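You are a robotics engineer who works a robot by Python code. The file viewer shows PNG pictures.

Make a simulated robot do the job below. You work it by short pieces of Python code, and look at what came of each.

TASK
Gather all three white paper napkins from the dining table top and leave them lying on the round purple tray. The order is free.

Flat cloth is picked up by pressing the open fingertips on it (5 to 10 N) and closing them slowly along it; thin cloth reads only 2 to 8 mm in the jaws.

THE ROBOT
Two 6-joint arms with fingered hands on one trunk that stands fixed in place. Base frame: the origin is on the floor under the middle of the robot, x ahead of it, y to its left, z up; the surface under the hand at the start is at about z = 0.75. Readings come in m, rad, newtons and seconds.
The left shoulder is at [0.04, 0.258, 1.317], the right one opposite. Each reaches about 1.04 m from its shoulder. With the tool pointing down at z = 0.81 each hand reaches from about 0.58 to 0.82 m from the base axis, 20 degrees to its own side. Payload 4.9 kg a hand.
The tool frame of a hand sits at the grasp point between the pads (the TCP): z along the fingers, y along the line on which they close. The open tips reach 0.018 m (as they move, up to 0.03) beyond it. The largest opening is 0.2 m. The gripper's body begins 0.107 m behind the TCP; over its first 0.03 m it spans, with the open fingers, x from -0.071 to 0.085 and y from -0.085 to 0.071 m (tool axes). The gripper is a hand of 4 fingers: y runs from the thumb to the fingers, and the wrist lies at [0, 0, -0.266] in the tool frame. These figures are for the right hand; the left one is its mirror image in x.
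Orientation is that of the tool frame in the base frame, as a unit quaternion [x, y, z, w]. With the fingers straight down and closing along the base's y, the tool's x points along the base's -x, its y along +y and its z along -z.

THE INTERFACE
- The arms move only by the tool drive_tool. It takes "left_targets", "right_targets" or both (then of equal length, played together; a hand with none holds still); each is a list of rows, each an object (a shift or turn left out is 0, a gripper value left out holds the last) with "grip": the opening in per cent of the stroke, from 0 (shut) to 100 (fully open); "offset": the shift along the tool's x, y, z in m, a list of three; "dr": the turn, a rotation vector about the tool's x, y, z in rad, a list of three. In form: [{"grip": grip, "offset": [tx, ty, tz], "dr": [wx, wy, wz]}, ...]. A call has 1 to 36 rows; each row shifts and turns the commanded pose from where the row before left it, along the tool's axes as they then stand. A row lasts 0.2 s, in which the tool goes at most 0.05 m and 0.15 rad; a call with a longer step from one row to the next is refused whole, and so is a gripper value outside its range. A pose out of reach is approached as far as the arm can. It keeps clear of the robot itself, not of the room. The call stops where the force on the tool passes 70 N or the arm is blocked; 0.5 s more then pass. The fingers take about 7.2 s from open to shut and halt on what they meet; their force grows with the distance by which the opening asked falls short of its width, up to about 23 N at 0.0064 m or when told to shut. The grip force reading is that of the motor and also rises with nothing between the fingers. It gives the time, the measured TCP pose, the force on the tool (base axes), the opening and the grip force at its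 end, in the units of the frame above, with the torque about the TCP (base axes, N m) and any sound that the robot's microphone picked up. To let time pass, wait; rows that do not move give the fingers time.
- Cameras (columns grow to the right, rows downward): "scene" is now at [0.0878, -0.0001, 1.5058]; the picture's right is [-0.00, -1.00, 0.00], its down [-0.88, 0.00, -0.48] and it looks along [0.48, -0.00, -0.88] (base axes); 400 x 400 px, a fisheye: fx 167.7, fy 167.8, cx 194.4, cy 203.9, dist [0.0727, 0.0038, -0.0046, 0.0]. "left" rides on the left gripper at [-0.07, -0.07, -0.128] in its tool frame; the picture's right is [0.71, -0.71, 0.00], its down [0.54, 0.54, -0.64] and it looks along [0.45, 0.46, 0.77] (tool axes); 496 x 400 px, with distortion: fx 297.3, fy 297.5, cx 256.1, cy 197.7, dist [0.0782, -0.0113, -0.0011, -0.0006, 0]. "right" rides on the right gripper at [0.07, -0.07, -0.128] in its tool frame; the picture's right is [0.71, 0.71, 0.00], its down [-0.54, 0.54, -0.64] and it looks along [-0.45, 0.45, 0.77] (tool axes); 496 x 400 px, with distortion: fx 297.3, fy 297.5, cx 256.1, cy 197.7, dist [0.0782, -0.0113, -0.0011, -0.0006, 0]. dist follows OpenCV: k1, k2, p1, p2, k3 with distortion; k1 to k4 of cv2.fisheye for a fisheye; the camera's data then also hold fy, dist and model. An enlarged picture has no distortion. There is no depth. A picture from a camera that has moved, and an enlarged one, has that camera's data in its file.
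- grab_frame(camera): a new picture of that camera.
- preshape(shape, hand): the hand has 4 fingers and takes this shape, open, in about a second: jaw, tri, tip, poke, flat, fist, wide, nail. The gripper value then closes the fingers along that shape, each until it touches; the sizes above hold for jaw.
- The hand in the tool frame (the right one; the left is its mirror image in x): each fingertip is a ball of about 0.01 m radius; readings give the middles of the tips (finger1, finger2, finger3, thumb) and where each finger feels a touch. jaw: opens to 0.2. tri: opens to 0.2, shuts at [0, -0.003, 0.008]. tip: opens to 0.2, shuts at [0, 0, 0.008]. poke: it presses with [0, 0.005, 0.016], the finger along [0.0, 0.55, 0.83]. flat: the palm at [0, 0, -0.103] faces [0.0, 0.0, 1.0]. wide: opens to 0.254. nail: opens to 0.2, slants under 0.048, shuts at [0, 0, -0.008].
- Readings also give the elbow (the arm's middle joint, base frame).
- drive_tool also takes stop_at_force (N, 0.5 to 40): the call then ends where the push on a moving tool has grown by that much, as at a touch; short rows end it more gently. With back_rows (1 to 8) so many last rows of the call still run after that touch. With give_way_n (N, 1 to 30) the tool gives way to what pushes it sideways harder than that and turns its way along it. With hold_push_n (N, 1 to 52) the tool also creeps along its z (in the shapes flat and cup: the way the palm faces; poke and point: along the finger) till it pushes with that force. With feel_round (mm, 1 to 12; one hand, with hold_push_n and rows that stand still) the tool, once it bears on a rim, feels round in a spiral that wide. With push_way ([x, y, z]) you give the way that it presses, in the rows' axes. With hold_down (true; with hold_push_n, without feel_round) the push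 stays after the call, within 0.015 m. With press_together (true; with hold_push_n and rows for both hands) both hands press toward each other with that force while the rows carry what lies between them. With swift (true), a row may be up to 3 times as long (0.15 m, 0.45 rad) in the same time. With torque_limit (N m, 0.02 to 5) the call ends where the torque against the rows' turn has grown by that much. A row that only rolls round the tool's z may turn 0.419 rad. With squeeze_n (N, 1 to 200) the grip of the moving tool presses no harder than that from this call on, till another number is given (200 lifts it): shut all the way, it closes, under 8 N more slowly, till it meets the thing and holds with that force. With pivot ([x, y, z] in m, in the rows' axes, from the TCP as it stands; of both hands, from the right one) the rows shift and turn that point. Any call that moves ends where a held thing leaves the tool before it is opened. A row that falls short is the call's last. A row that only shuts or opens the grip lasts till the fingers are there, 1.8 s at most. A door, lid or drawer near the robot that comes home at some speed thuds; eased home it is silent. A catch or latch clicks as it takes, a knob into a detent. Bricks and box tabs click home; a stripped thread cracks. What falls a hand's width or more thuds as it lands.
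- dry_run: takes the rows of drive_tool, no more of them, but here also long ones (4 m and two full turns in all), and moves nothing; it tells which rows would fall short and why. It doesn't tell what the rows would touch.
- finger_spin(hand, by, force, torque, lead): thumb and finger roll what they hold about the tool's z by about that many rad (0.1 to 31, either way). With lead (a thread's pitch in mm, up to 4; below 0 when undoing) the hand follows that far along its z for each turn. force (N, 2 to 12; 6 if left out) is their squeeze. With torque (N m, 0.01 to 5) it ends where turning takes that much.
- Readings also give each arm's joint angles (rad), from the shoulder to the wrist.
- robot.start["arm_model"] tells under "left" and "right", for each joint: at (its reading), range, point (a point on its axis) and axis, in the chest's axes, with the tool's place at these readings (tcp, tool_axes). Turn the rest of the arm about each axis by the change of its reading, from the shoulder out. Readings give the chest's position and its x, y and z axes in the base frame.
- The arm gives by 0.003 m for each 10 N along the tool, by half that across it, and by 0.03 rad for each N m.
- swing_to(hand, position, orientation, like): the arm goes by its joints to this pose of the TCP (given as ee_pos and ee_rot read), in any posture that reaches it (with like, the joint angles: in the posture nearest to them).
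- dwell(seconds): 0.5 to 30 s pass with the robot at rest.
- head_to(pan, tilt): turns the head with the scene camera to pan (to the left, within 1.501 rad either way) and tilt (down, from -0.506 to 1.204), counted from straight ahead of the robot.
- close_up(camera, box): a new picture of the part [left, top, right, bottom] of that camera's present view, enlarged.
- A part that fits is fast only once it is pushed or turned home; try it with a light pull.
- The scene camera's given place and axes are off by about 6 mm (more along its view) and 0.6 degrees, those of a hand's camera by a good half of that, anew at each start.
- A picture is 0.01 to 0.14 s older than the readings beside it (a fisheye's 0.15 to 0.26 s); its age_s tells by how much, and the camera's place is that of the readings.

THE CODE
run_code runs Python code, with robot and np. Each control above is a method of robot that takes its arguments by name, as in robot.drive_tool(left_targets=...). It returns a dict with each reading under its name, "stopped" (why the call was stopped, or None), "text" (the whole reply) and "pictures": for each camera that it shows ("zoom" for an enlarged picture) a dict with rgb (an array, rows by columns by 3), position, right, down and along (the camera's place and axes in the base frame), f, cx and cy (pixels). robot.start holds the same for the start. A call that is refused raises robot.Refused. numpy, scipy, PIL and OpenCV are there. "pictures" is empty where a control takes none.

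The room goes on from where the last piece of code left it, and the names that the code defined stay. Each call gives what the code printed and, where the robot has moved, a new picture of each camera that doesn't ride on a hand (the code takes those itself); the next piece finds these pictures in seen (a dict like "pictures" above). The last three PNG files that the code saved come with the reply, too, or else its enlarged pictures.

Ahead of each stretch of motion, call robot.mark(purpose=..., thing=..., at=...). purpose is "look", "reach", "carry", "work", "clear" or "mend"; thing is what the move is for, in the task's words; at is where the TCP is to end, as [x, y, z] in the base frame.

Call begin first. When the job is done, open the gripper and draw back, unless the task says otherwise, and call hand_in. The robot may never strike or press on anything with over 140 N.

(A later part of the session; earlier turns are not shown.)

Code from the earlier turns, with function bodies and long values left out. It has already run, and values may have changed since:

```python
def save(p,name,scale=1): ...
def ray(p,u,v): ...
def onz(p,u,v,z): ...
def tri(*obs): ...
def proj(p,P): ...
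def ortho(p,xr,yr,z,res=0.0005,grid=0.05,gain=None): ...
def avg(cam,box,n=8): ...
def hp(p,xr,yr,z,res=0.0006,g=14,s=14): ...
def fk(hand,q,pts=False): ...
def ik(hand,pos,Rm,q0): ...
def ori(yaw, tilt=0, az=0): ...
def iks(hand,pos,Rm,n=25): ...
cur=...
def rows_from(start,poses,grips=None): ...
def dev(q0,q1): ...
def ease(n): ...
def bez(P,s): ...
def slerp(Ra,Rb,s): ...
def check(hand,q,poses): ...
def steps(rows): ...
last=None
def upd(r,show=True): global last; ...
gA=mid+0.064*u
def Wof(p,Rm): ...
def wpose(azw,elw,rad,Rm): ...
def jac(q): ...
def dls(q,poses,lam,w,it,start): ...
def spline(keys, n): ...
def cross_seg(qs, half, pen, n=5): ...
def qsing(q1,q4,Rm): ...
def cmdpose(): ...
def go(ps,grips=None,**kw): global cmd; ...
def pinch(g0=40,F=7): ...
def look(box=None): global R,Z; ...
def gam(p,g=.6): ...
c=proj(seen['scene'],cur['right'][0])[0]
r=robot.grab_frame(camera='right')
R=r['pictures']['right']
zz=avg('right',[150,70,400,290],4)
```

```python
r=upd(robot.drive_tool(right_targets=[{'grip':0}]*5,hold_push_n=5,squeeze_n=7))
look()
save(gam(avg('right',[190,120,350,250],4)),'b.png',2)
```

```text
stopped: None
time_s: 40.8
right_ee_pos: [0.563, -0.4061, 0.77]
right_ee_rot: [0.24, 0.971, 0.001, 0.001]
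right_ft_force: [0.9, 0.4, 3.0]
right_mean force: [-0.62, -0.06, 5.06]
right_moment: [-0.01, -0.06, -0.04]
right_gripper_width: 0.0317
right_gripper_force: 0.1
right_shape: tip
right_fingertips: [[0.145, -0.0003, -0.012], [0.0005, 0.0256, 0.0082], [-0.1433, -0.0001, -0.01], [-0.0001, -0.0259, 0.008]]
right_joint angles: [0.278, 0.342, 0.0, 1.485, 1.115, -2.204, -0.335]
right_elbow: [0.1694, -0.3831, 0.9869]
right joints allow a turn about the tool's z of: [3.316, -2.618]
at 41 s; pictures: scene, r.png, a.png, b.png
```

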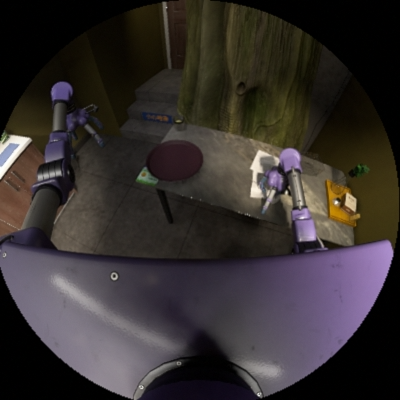

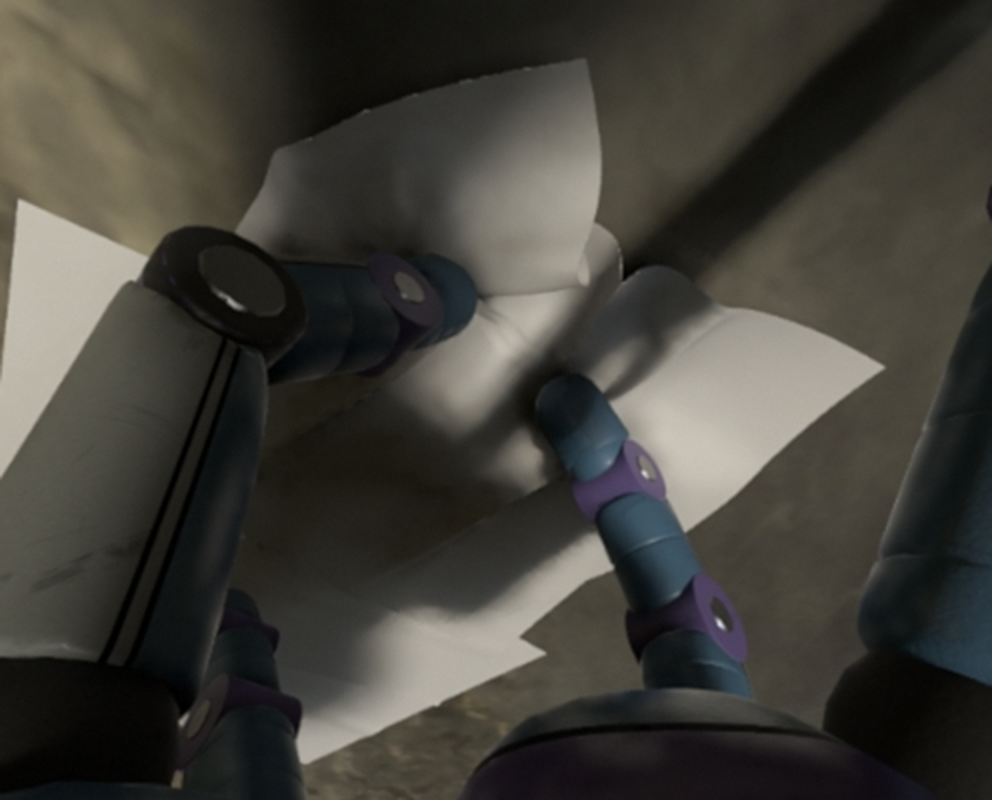

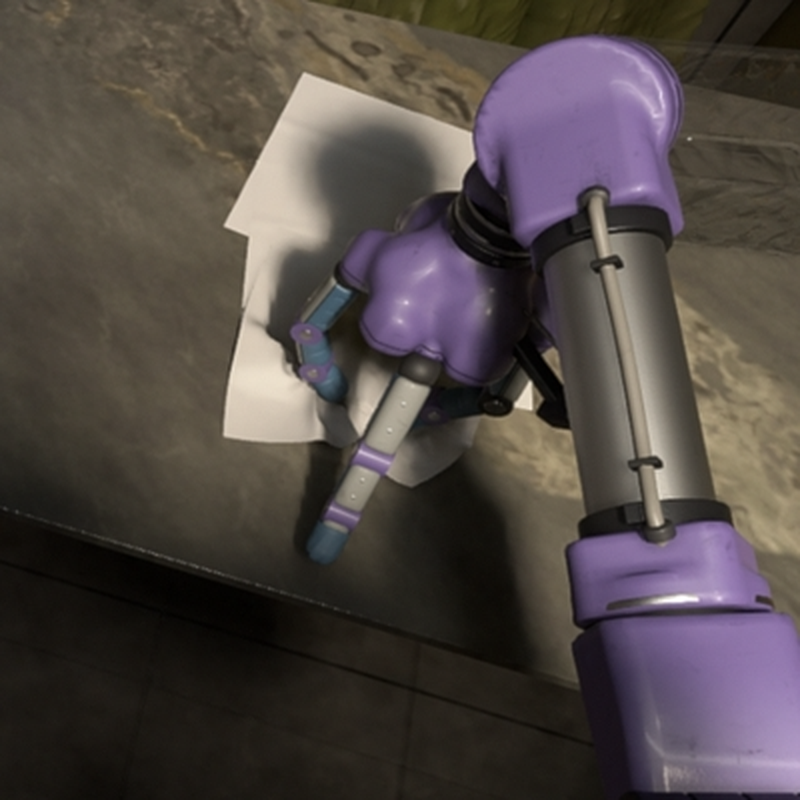

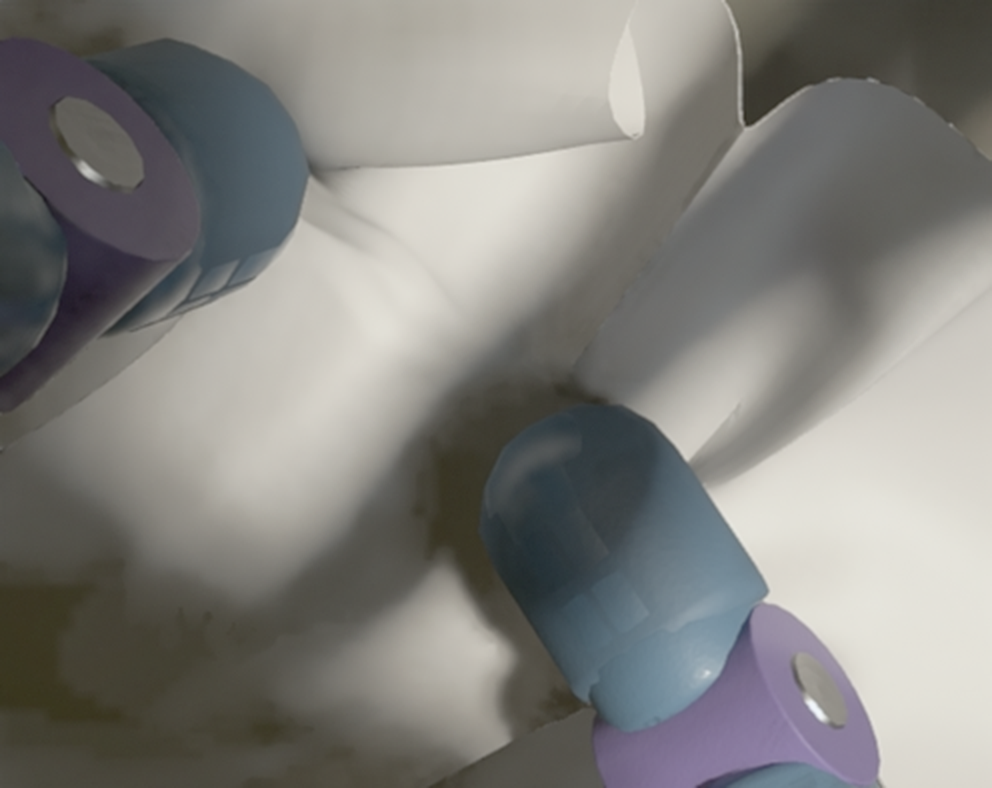

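```python
print(robot.dry_run(right_targets=[{'offset':[0,0,0]}])['text'])
r=upd(robot.dwell(seconds=0.5))
R=robot.grab_frame(camera='right')['pictures']['right']; save(R,'r.png',2)
```

```text
every row is in reach
right fingertips at the last pose, as now bent (base frame): [[0.436, -0.338, 0.78], [0.576, -0.383, 0.761], [0.691, -0.472, 0.779], [0.552, -0.429, 0.761]]
stopped: None
time_s: 41.4
right_ee_pos: [0.5635, -0.406, 0.7702]
right_ee_rot: [0.24, 0.971, 0.001, 0.001]
right_ft_force: [-0.8, -0.6, 3.6]
right_mean force: [-0.13, -0.27, 3.6]
right_moment: [0.05, -0.06, 0.02]
right_gripper_width: 0.0296
right_gripper_force: 0.0
right_shape: tip
right_fingertips: [[0.145, -0.0003, -0.012], [0.0005, 0.0256, 0.0082], [-0.1433, -0.0001, -0.01], [-0.0003, -0.0253, 0.0081]]
right_joint angles: [0.279, 0.342, 0.0, 1.484, 1.115, -2.206, -0.335]
right_elbow: [0.1679, -0.3848, 0.9878]
at 42 s; pictures: scene, r.png
```

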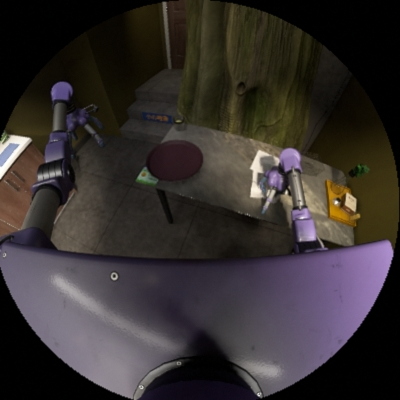

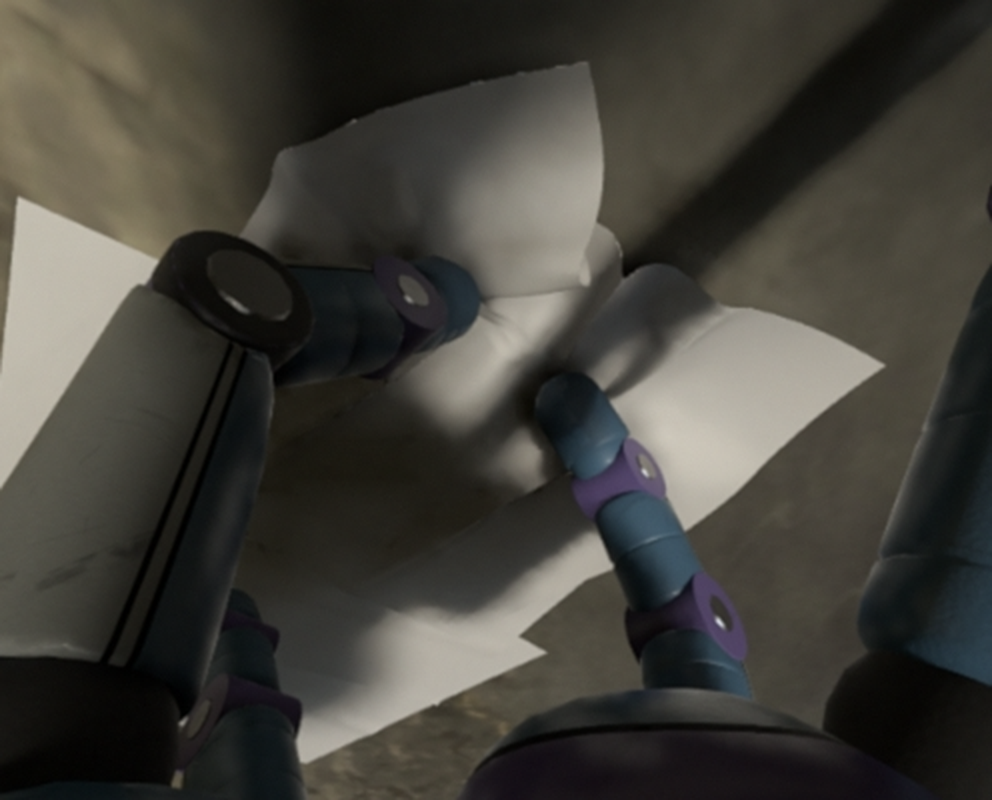

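```python
r=upd(robot.drive_tool(right_targets=[{'grip':0}]*3,squeeze_n=10))
look()
print(robot.dry_run(right_targets=[{'offset':[0,0,0]}])['text'])
save(gam(avg('right',[190,120,350,250],2)),'b.png',2)
```

```text
stopped: None
time_s: 42.2
right_ee_pos: [0.5633, -0.4062, 0.7699]
right_ee_rot: [0.24, 0.971, 0.001, 0.001]
right_ft_force: [0.0, -0.3, 3.4]
right_mean force: [-0.03, -0.12, 2.92]
right_moment: [-0.01, 0.01, -0.02]
right_gripper_width: 0.0303
right_gripper_force: 0.1
right_shape: tip
right_fingertips: [[0.145, -0.0003, -0.012], [0.0005, 0.0256, 0.0082], [-0.1433, -0.0001, -0.01], [-0.0003, -0.0253, 0.0081]]
right_joint angles: [0.279, 0.342, 0.0, 1.484, 1.114, -2.204, -0.335]
right_elbow: [0.1679, -0.3848, 0.9878]
right joints allow a turn about the tool's z of: [3.316, -2.618]
every row is in reach
right fingertips at the last pose, as now bent (base frame): [[0.436, -0.338, 0.78], [0.576, -0.383, 0.761], [0.691, -0.472, 0.779], [0.552, -0.428, 0.761]]
at 42 s; pictures: scene, r.png, a.png, b.png
```

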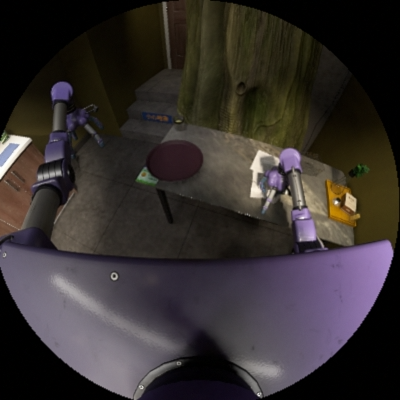

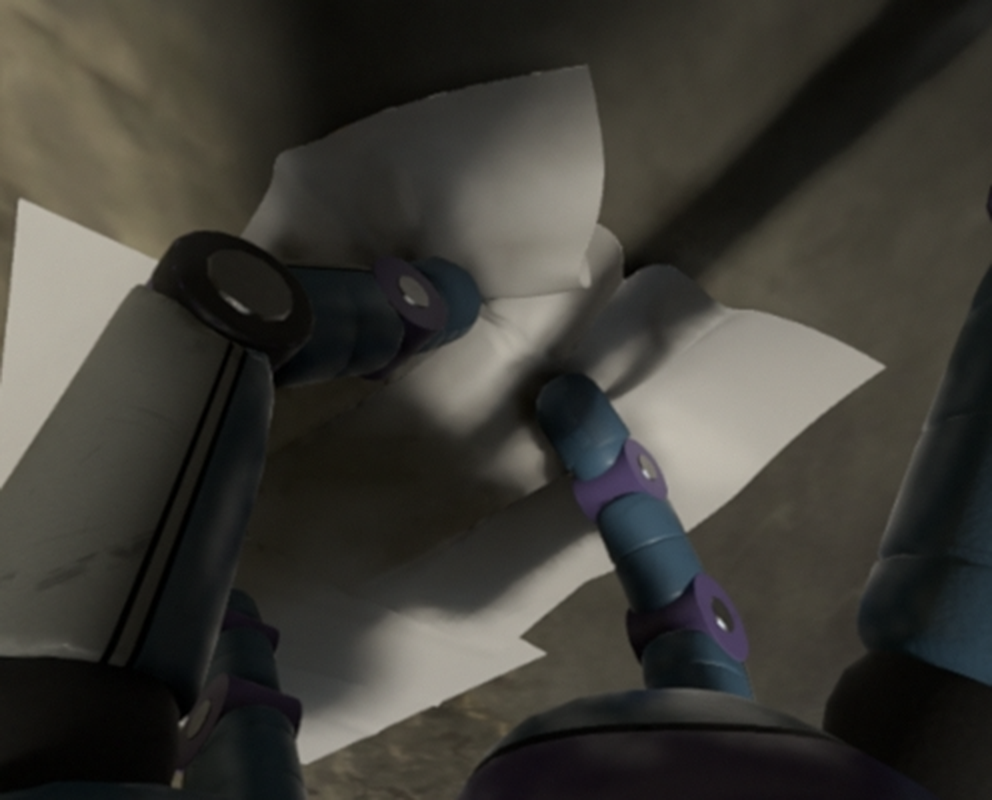

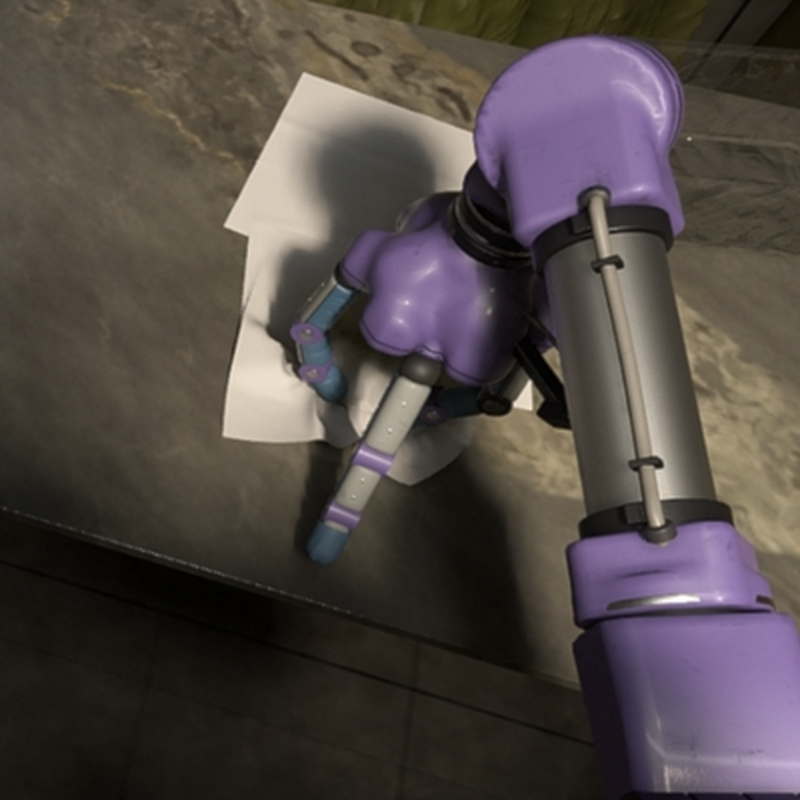

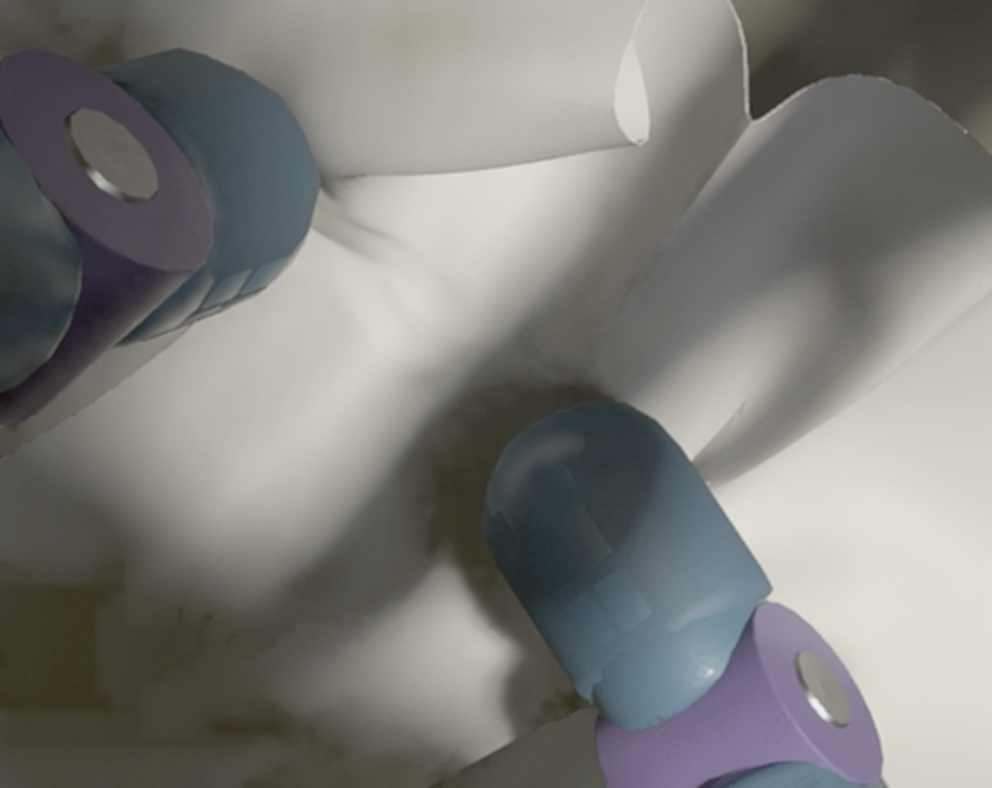

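```python
r=upd(robot.drive_tool(right_targets=[{'grip':0}]*5,squeeze_n=200,hold_push_n=7))
look()
print(robot.dry_run(right_targets=[{'offset':[0,0,0]}])['text'])
save(gam(avg('right',[190,120,350,250],2)),'b.png',2)
```

```text
stopped: None
time_s: 43.4
right_ee_pos: [0.5649, -0.4056, 0.7693]
right_ee_rot: [0.24, 0.971, 0.0, 0.002]
right_ft_force: [-0.8, 0.1, 6.9]
right_mean force: [-0.22, 0.07, 5.64]
right_moment: [-0.01, -0.01, -0.02]
right_gripper_width: 0.0293
right_gripper_force: 0.1
right_shape: tip
right_fingertips: [[0.145, -0.0003, -0.012], [0.0001, 0.0235, 0.0079], [-0.1433, -0.0001, -0.01], [-0.0003, -0.0253, 0.0081]]
right_joint angles: [0.279, 0.34, 0.0, 1.484, 1.11, -2.204, -0.337]
right_elbow: [0.1661, -0.3824, 0.9877]
right joints allow a turn about the tool's z of: [3.316, -2.618]
every row is in reach
right fingertips at the last pose, as now bent (base frame): [[0.436, -0.338, 0.778], [0.575, -0.384, 0.758], [0.691, -0.472, 0.776], [0.552, -0.428, 0.758]]
at 43 s; pictures: scene, r.png, a.png, b.png
```

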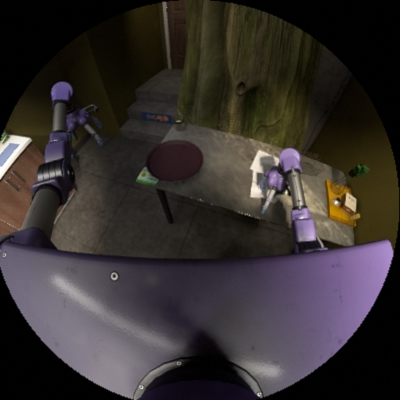

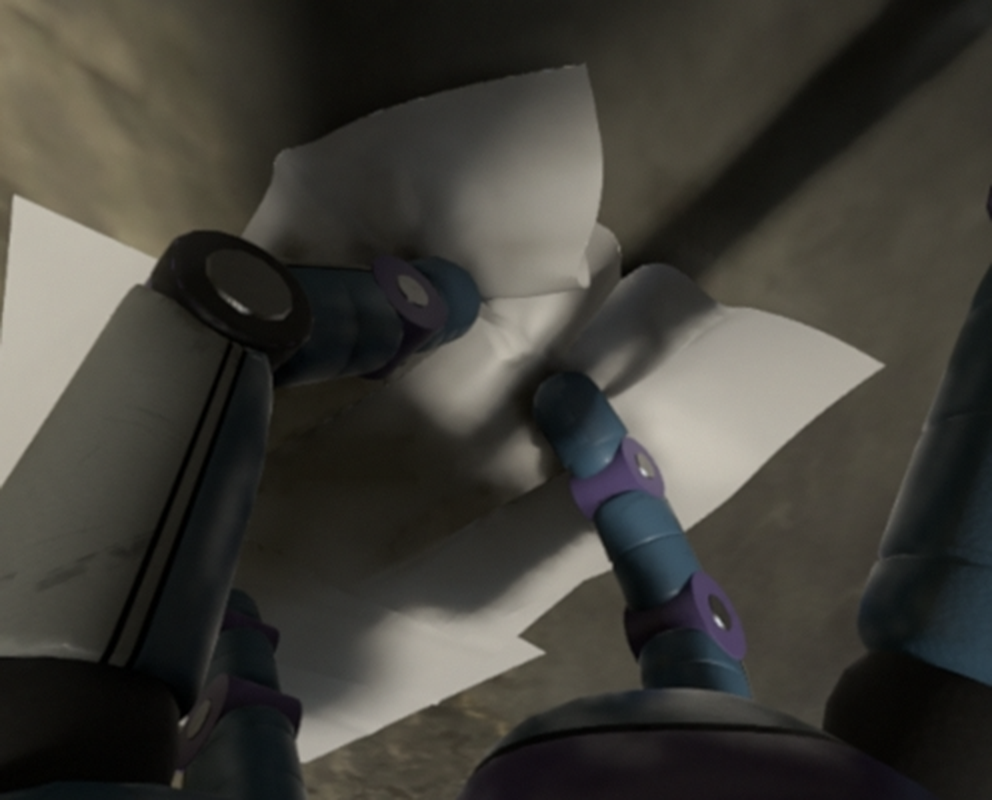

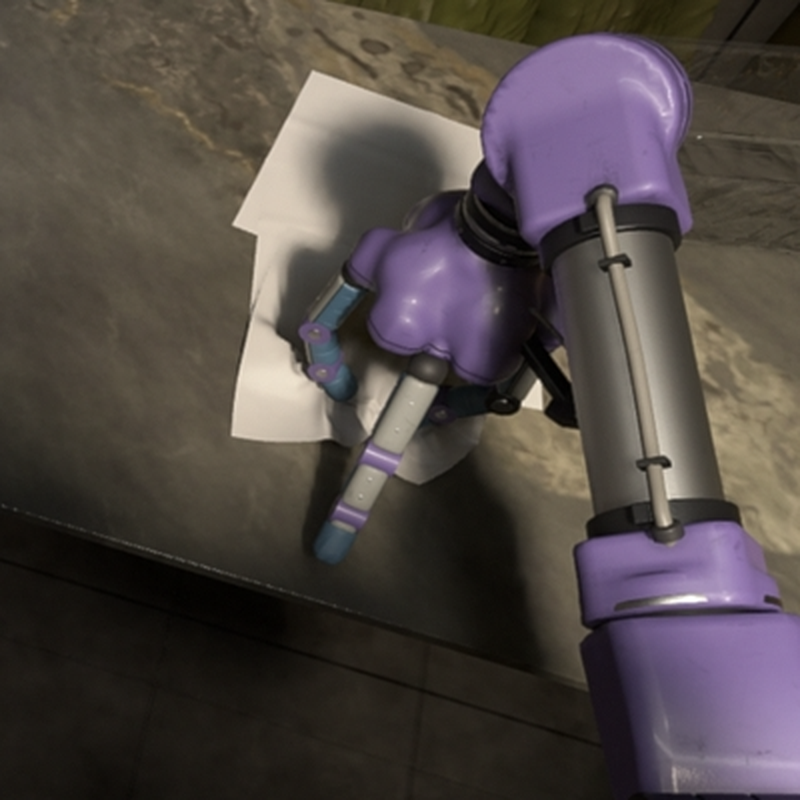

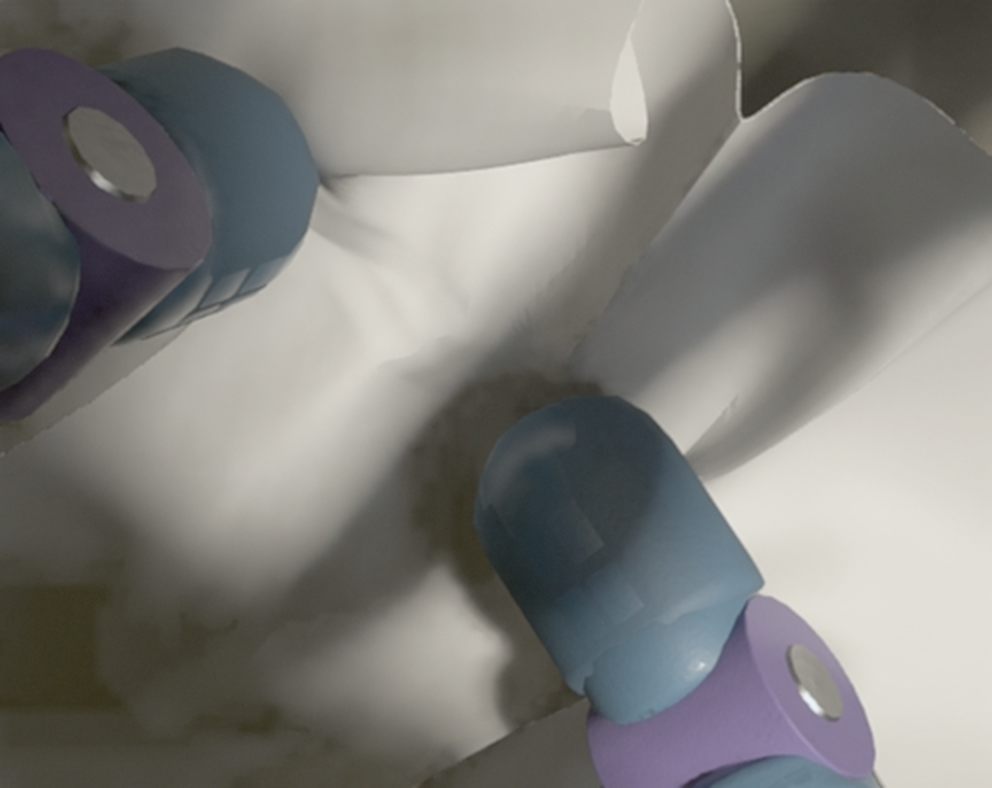

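```python
r=upd(robot.drive_tool(right_targets=[{'grip':g} for g in (11,7,0,0,0)],hold_push_n=4))
look()
print(robot.dry_run(right_targets=[{'offset':[0,0,0]}])['text'])
save(gam(avg('right',[190,120,350,250],2)),'b.png',2)
```

```text
stopped: None
time_s: 59.3
right_ee_pos: [0.5646, -0.4056, 0.7699]
right_ee_rot: [0.24, 0.971, -0.001, 0.001]
right_ft_force: [-0.3, 0.4, 2.9]
right_mean force: [-0.14, 0.09, 3.98]
right_moment: [-0.06, 0.06, -0.01]
right_gripper_width: 0.0297
right_gripper_force: 0.1
right_shape: tip
right_fingertips: [[0.145, -0.0003, -0.012], [0.0, 0.0253, 0.0069], [-0.1428, 0.0004, -0.011], [-0.0003, -0.0253, 0.0081]]
right_joint angles: [0.278, 0.342, 0.0, 1.485, 1.114, -2.206, -0.333]
right_elbow: [0.1689, -0.3818, 0.988]
right joints allow a turn about the tool's z of: [3.316, -2.618]
every row is in reach
right fingertips at the last pose, as now bent (base frame): [[0.436, -0.338, 0.781], [0.576, -0.383, 0.761], [0.691, -0.472, 0.78], [0.552, -0.428, 0.761]]
at 59 s; pictures: scene, r.png, a.png, b.png
```

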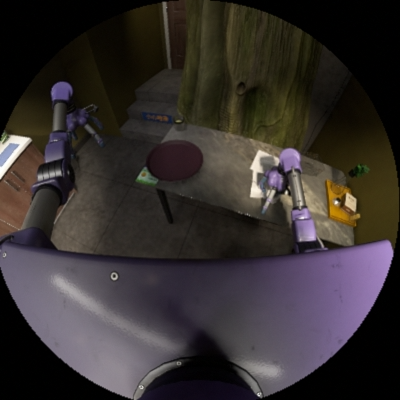

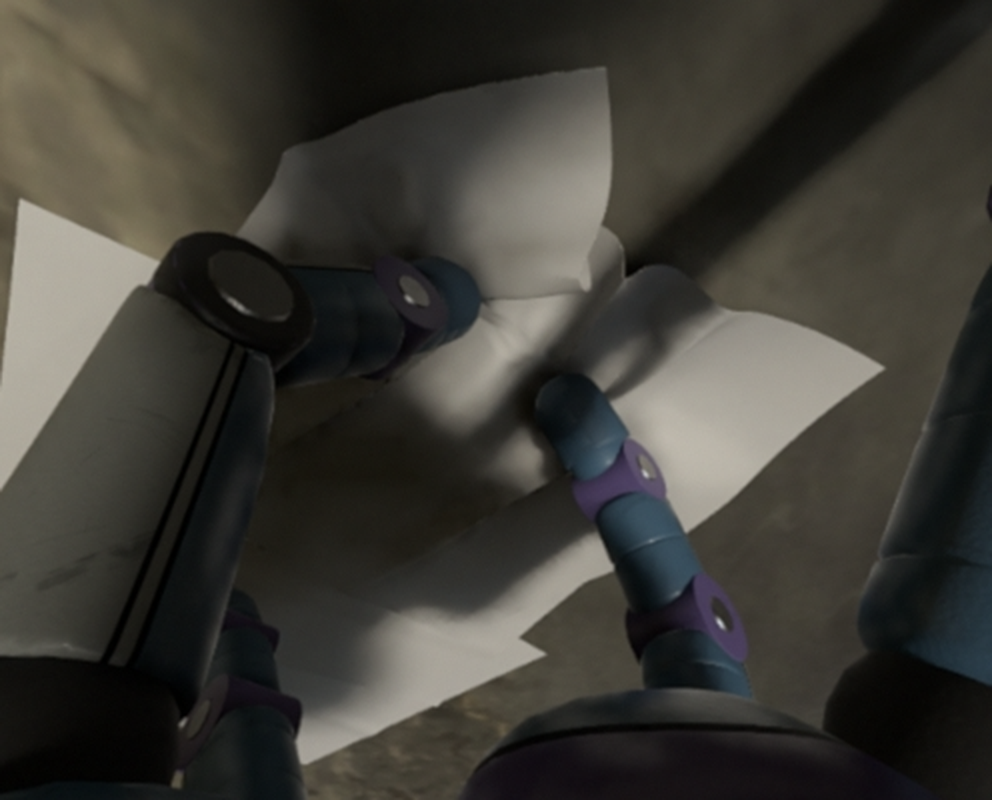

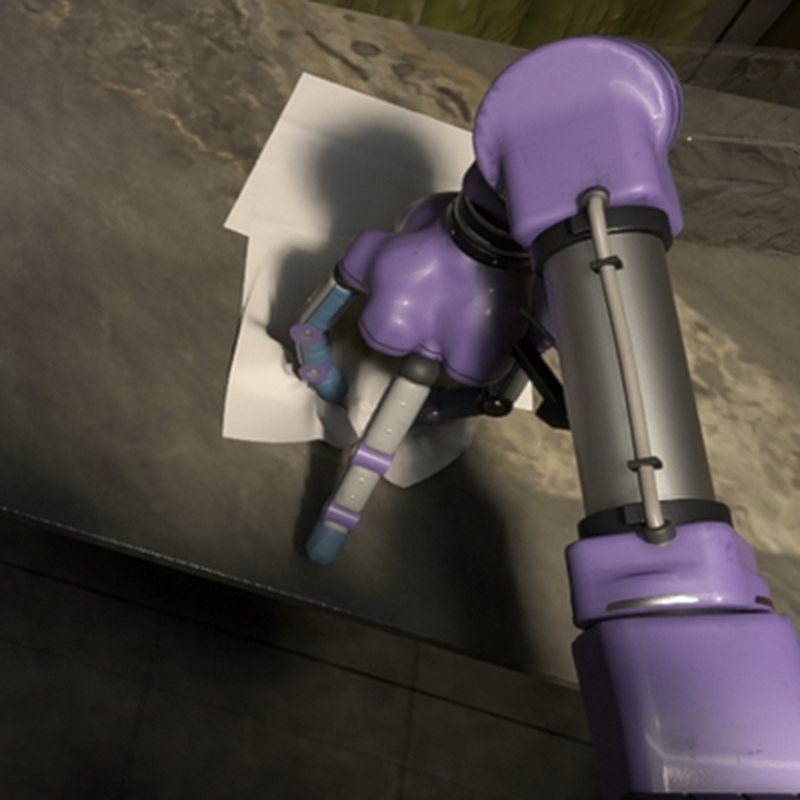

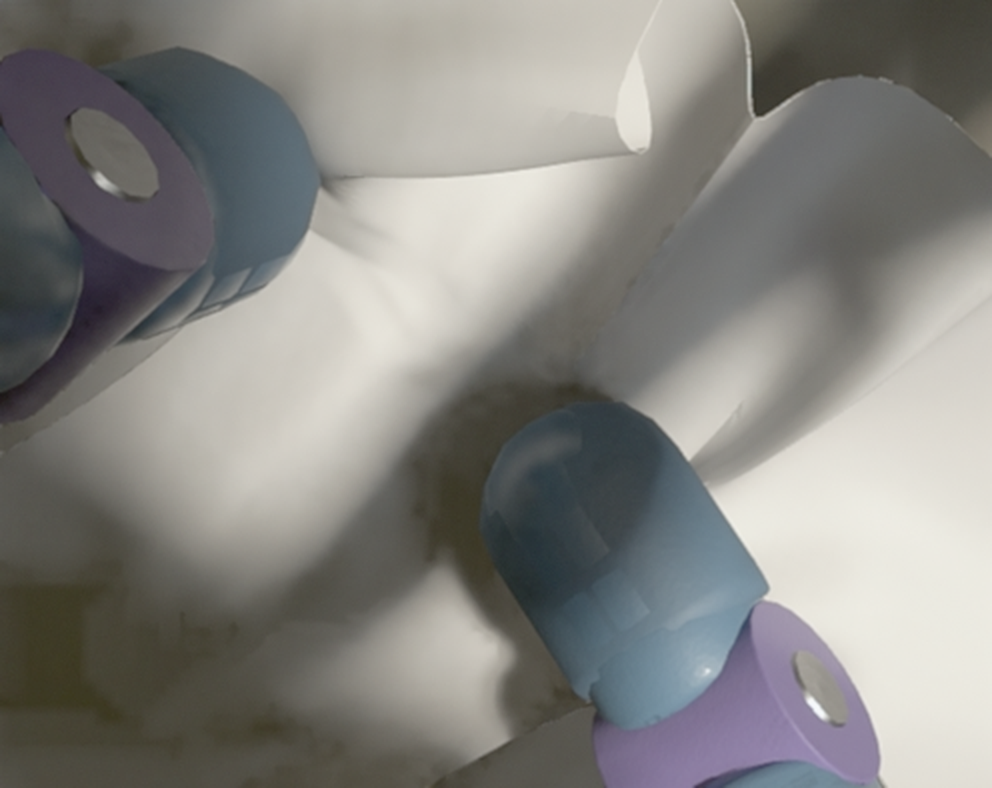

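```python
robot.mark(purpose='mend',thing='pinch up the top white paper napkin',at=[gA[0],gA[1],.768])
r=upd(robot.drive_tool(right_targets=[{'grip':g} for g in (22,0,0)],hold_push_n=7))
look()
print(robot.dry_run(right_targets=[{'offset':[0,0,0]}])['text'])
save(gam(avg('right',[190,120,350,250],2)),'b.png',2)
```

```text
stopped: None
time_s: 62.4
right_ee_pos: [0.5652, -0.4061, 0.7701]
right_ee_rot: [0.24, 0.971, -0.001, 0.002]
right_ft_force: [0.6, -0.2, 6.9]
right_mean force: [0.01, 0.03, 6.54]
right_moment: [0.0, -0.04, 0.01]
right_gripper_width: 0.0002
right_gripper_force: 22.4
right_shape: tip
right_fingertips: [[0.1269, 0.0001, 0.0007], [-0.0007, 0.0096, 0.0079], [-0.1281, -0.0002, -0.0003], [0.0007, -0.0078, 0.0086]]
right_joint angles: [0.279, 0.34, 0.0, 1.484, 1.11, -2.203, -0.337]
right_elbow: [0.1689, -0.3818, 0.988]
right joints allow a turn about the tool's z of: [3.316, -2.618]
every row is in reach
right fingertips at the last pose, as now bent (base frame): [[0.452, -0.346, 0.766], [0.569, -0.397, 0.759], [0.677, -0.465, 0.767], [0.56, -0.413, 0.759]]
at 62 s; pictures: scene, r.png, a.png, b.png
```

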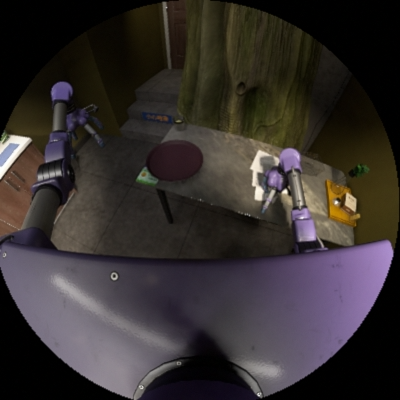

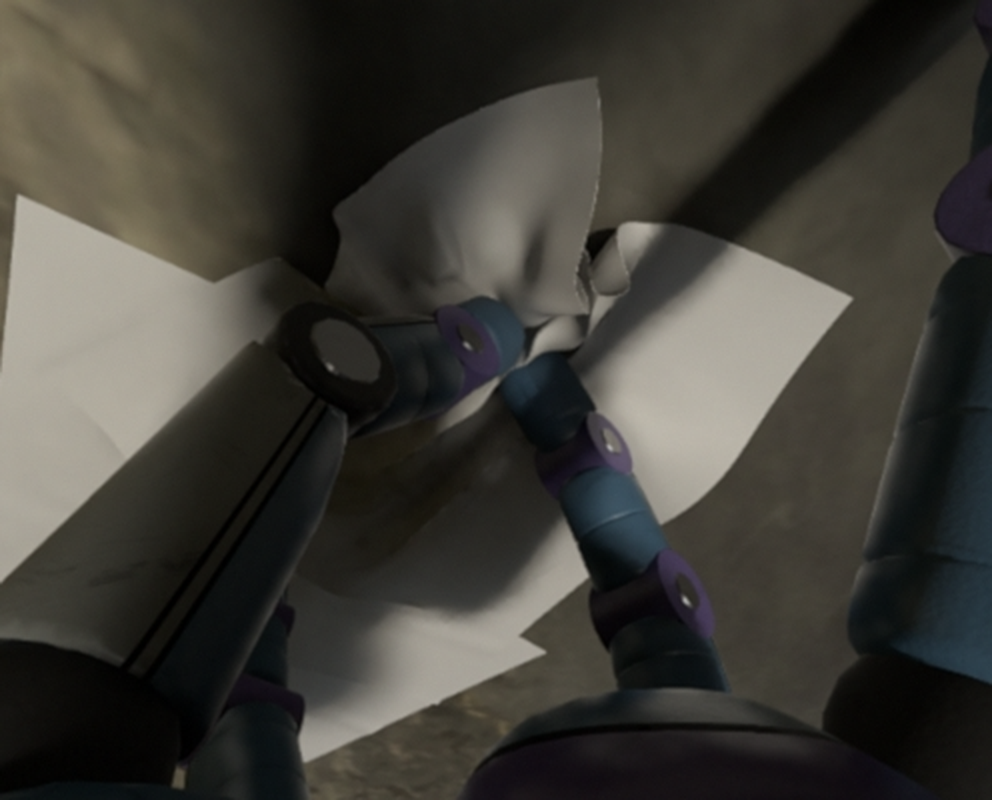

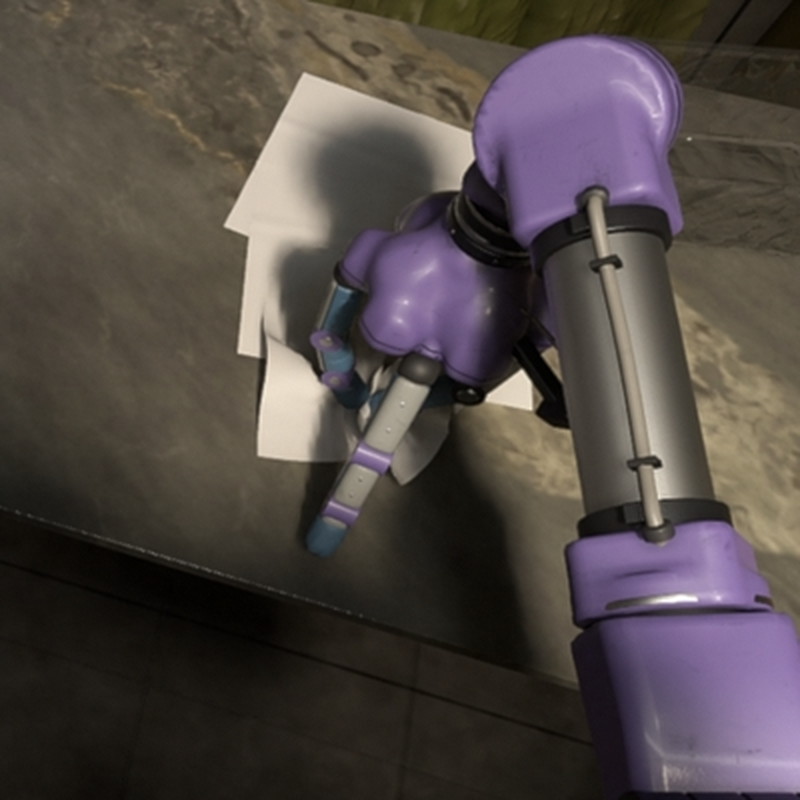

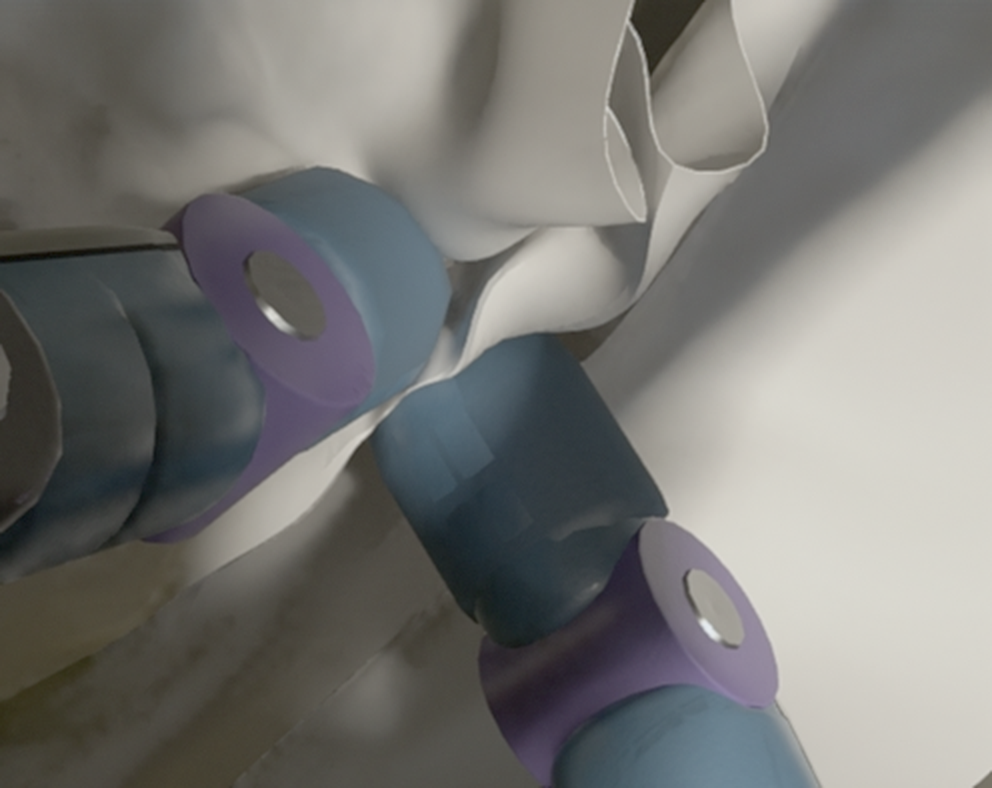

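```python
cmd=cur['right']
robot.mark(purpose='carry',thing='first white paper napkin to the round purple tray',at=[.78,.11,.82])
endR=ori(-27.5,15,20)
ps=[(bez([cmd[0],cmd[0]+[0,0,.06],[.58,-.41,.95],[.66,-.25,.96]],s),slerp(cmd[1],endR,s**1.5)) for s in ease(16)]
check('right',last['right_joint angles'],ps)
go(ps);look()
```

```text
ik err 0.0 min [ 0.2813  0.0404  0.      1.4953  1.1242 -2.6343 -0.3226] max [ 0.521   0.395   0.      1.7257  1.463  -2.2212  0.078 ] step [0.0285 0.0591 0.     0.0316 0.0739 0.0487 0.0509]
n 16 max 0.025602861068395596 0.025043907599090722
stopped: None
time_s: 66.1
right_ee_pos: [0.6593, -0.251, 0.957]
right_ee_rot: [0.236, 0.963, 0.072, 0.107]
right_ft_force: [0.3, -0.6, -0.1]
right_moment: [-0.07, 0.0, -0.01]
right_gripper_width: 0.0002
right_gripper_force: 22.7
right_shape: tip
right_fingertips: [[0.1148, -0.0002, 0.0059], [-0.0007, 0.0096, 0.0079], [-0.1159, 0.0001, 0.0067], [0.0007, -0.0078, 0.0086]]
right_joint angles: [0.52, 0.044, 0.0, 1.67, 1.155, -2.538, -0.024]
right_elbow: [0.2542, -0.2723, 1.0108]
right joints allow a turn about the tool's z of: [2.967, -2.967]
at 67 s; pictures: scene, r.png, a.png
```

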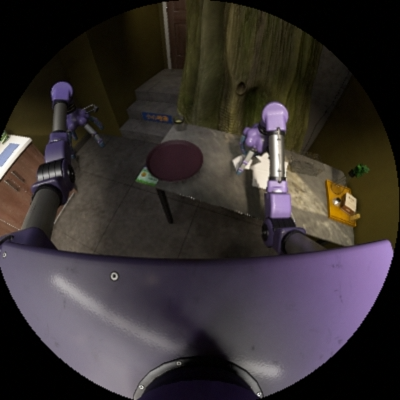

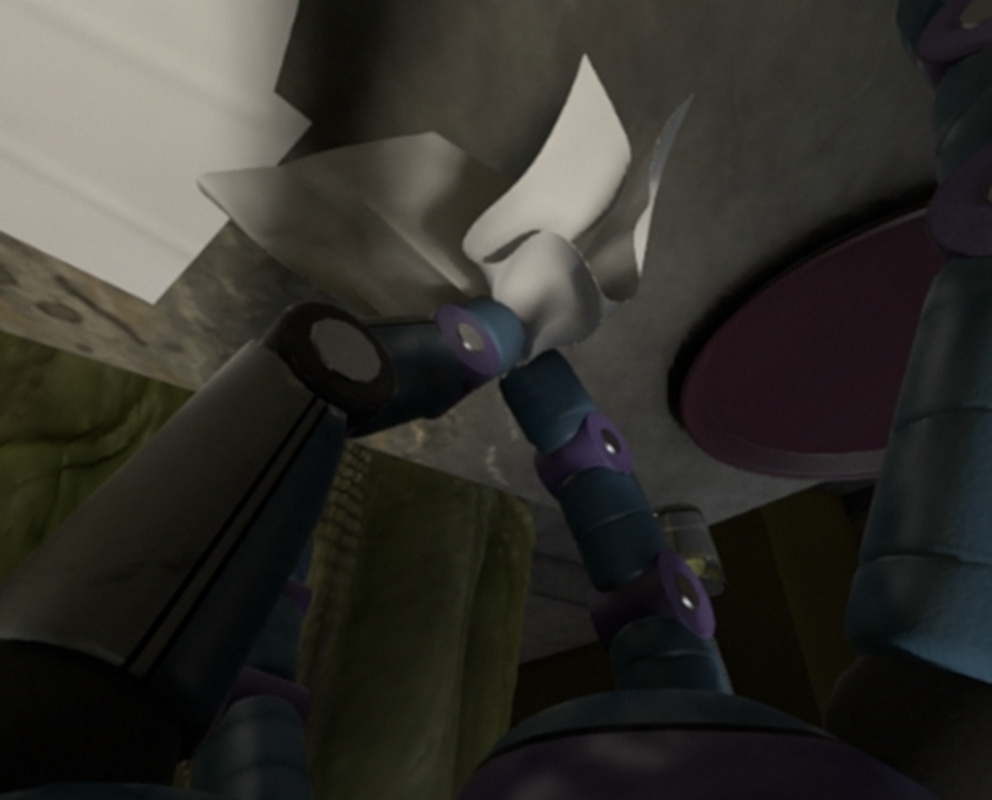

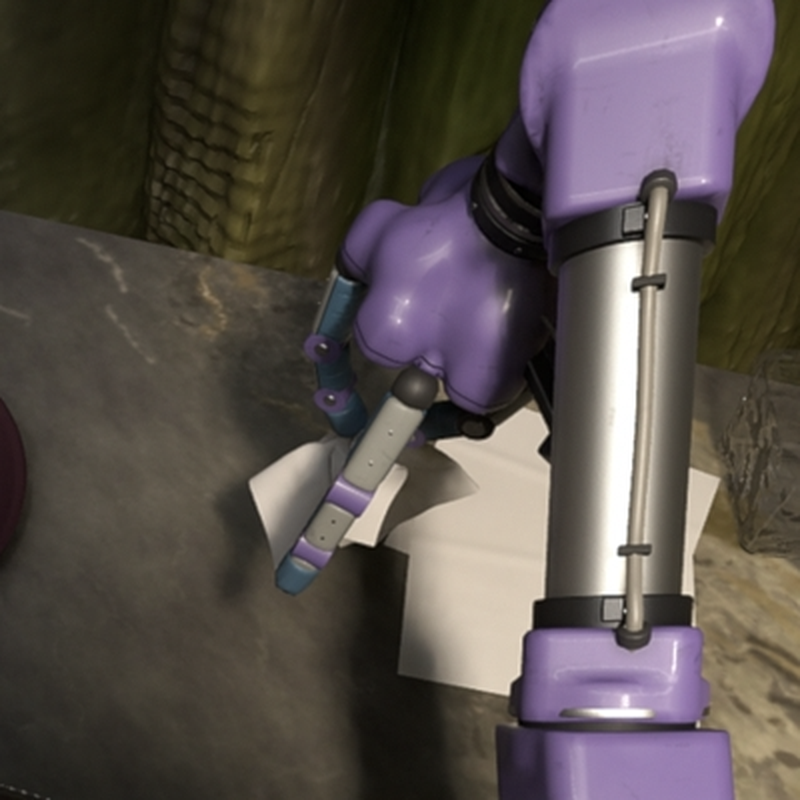

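```python
hp_={'c1':(585,55),'c2':(692,95),'c3':(200,178),'m':(432,132)}
sp_={'a':(375,546),'b':(249,481),'c':(479,490),'d':(277,565),'e':(407,470)}
for k,a in hp_.items():
    for j,b in sp_.items():
        X,e=tri((R,a[0]/2,a[1]/2),(Z,b[0]/2,b[1]/2))
        if e[0]<.008: print(k,j,X,X-cur['right'][0],round(e[0],4))
print(robot.dry_run(right_targets=[{'offset':[0,0,0]}])['text'])
save(gam(avg('scene',[222,140,272,190],3),.7),'a.png',2)
R2=robot.grab_frame(camera='right')['pictures']['right'];save(gam(R2),'r.png',2)
```

```text
c1 a [ 0.5924 -0.2559  0.9217] [-0.0669 -0.0049 -0.0353] 0.0015
c1 c [ 0.5556 -0.2797  1.0093] [-0.1037 -0.0287  0.0523] 0.0015
c2 a [ 0.5774 -0.2444  0.9467] [-0.0819  0.0066 -0.0103] 0.0067
c2 c [ 0.5508 -0.2753  1.017 ] [-0.1085 -0.0243  0.06  ] 0.0033
c2 d [ 0.6126 -0.2087  0.8786] [-0.0467  0.0423 -0.0784] 0.0005
c3 c [ 0.6686 -0.3454  0.8932] [ 0.0093 -0.0944 -0.0638] 0.0045
m a [ 0.6503 -0.2818  0.8614] [-0.009  -0.0308 -0.0956] 0.0064
m c [ 0.5728 -0.2887  0.9932] [-0.0865 -0.0377  0.0362] 0.0031
m d [ 0.7581 -0.2683  0.7012] [ 0.0988 -0.0173 -0.2558] 0.0018
every row is in reach
right fingertips at the last pose, as now bent (base frame): [[0.562, -0.195, 0.932], [0.666, -0.24, 0.951], [0.761, -0.303, 0.971], [0.658, -0.256, 0.948]]
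at 67 s; pictures: scene, a.png, r.png
```

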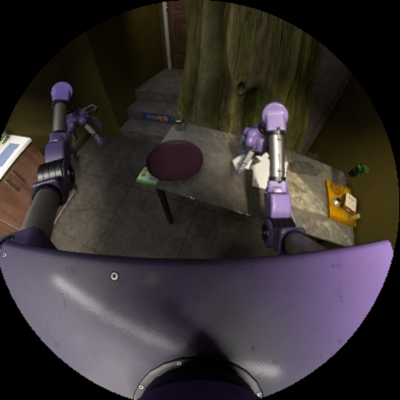

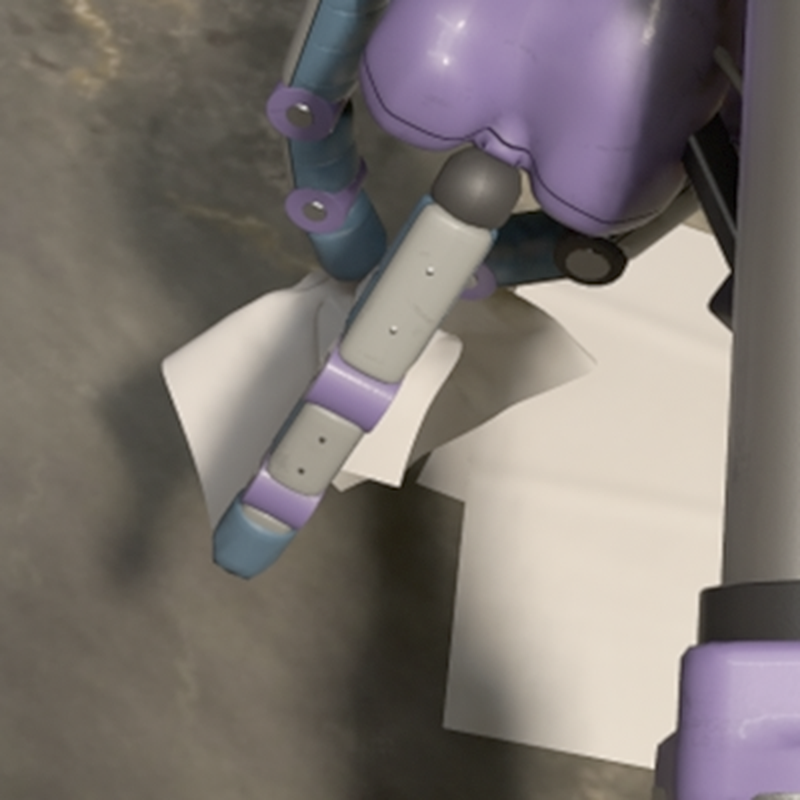

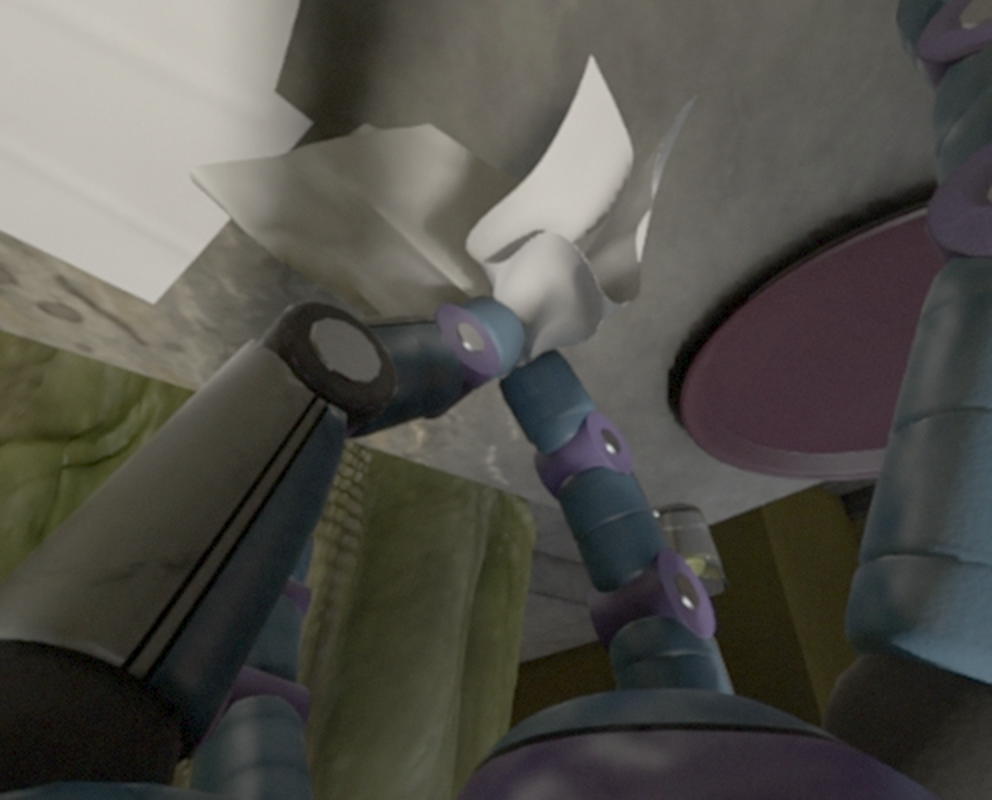

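```python
over=(np.array([.815,.09,.925]),ori(-35,35,48))
ps=[(bez([cmd[0],[.74,-.10,.975],[.82,.05,.975],over[0]],s),slerp(cmd[1],over[1],s)) for s in ease(16)]
check('right',last['right_joint angles'],ps+[(np.array([.775,.13,.808]),ori(-33,35,55))])
print(robot.dry_run(right_targets=rows_from(cmd,ps+[(np.array([.775,.13,.808]),ori(-33,35,55))]))['text'])
go(ps);look([125,105,225,205])
```

```text
ik err 0.0 min [ 0.5357 -0.3731  0.      0.5779  0.4921 -2.5185 -0.5241] max [ 0.8838  0.0118  0.      1.6552  1.1174 -1.1511 -0.0362] step [0.0435 0.048  0.     0.2346 0.073  0.2797 0.181 ]
right hand would fall short: row 10, 11, 12, 13, 14, 15, 16, 17 (row 10: the arm would meet the robot's body; short by 0.012 m and 0.017 rad; no clear posture reaches the last pose from here)
right fingertips at the last pose, as now bent (base frame): [[0.681, 0.196, 0.798], [0.782, 0.141, 0.804], [0.873, 0.07, 0.802], [0.774, 0.128, 0.794]]
n 16 max 0.0363786520440175 0.0355245423224219
stopped: None
time_s: 69.5
right_ee_pos: [0.7841, -0.0032, 0.9598]
right_ee_rot: [0.269, 0.936, 0.193, 0.118]
right_ft_force: [-0.7, 0.1, 0.5]
right_moment: [0.01, 0.0, -0.03]
right_gripper_width: 0.0002
right_gripper_force: 22.8
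right_shape: tip
right_fingertips: [[0.1148, -0.0002, 0.0059], [-0.0007, 0.0096, 0.0079], [-0.1159, 0.0001, 0.0067], [0.0007, -0.0078, 0.0086]]
right_joint angles: [0.801, -0.307, 0.0, 1.103, 0.618, -1.861, -0.234]
right_elbow: [0.3181, -0.1493, 1.0904]
right hand out of reach, approached as far as the arm can: row 10 (row 10: the arm would meet the robot's body; short by 0.021 m and 0.017 rad)
right joints allow a turn about the tool's z of: [3.142, -2.618]
at 70 s; pictures: scene, r.png, a.png
```

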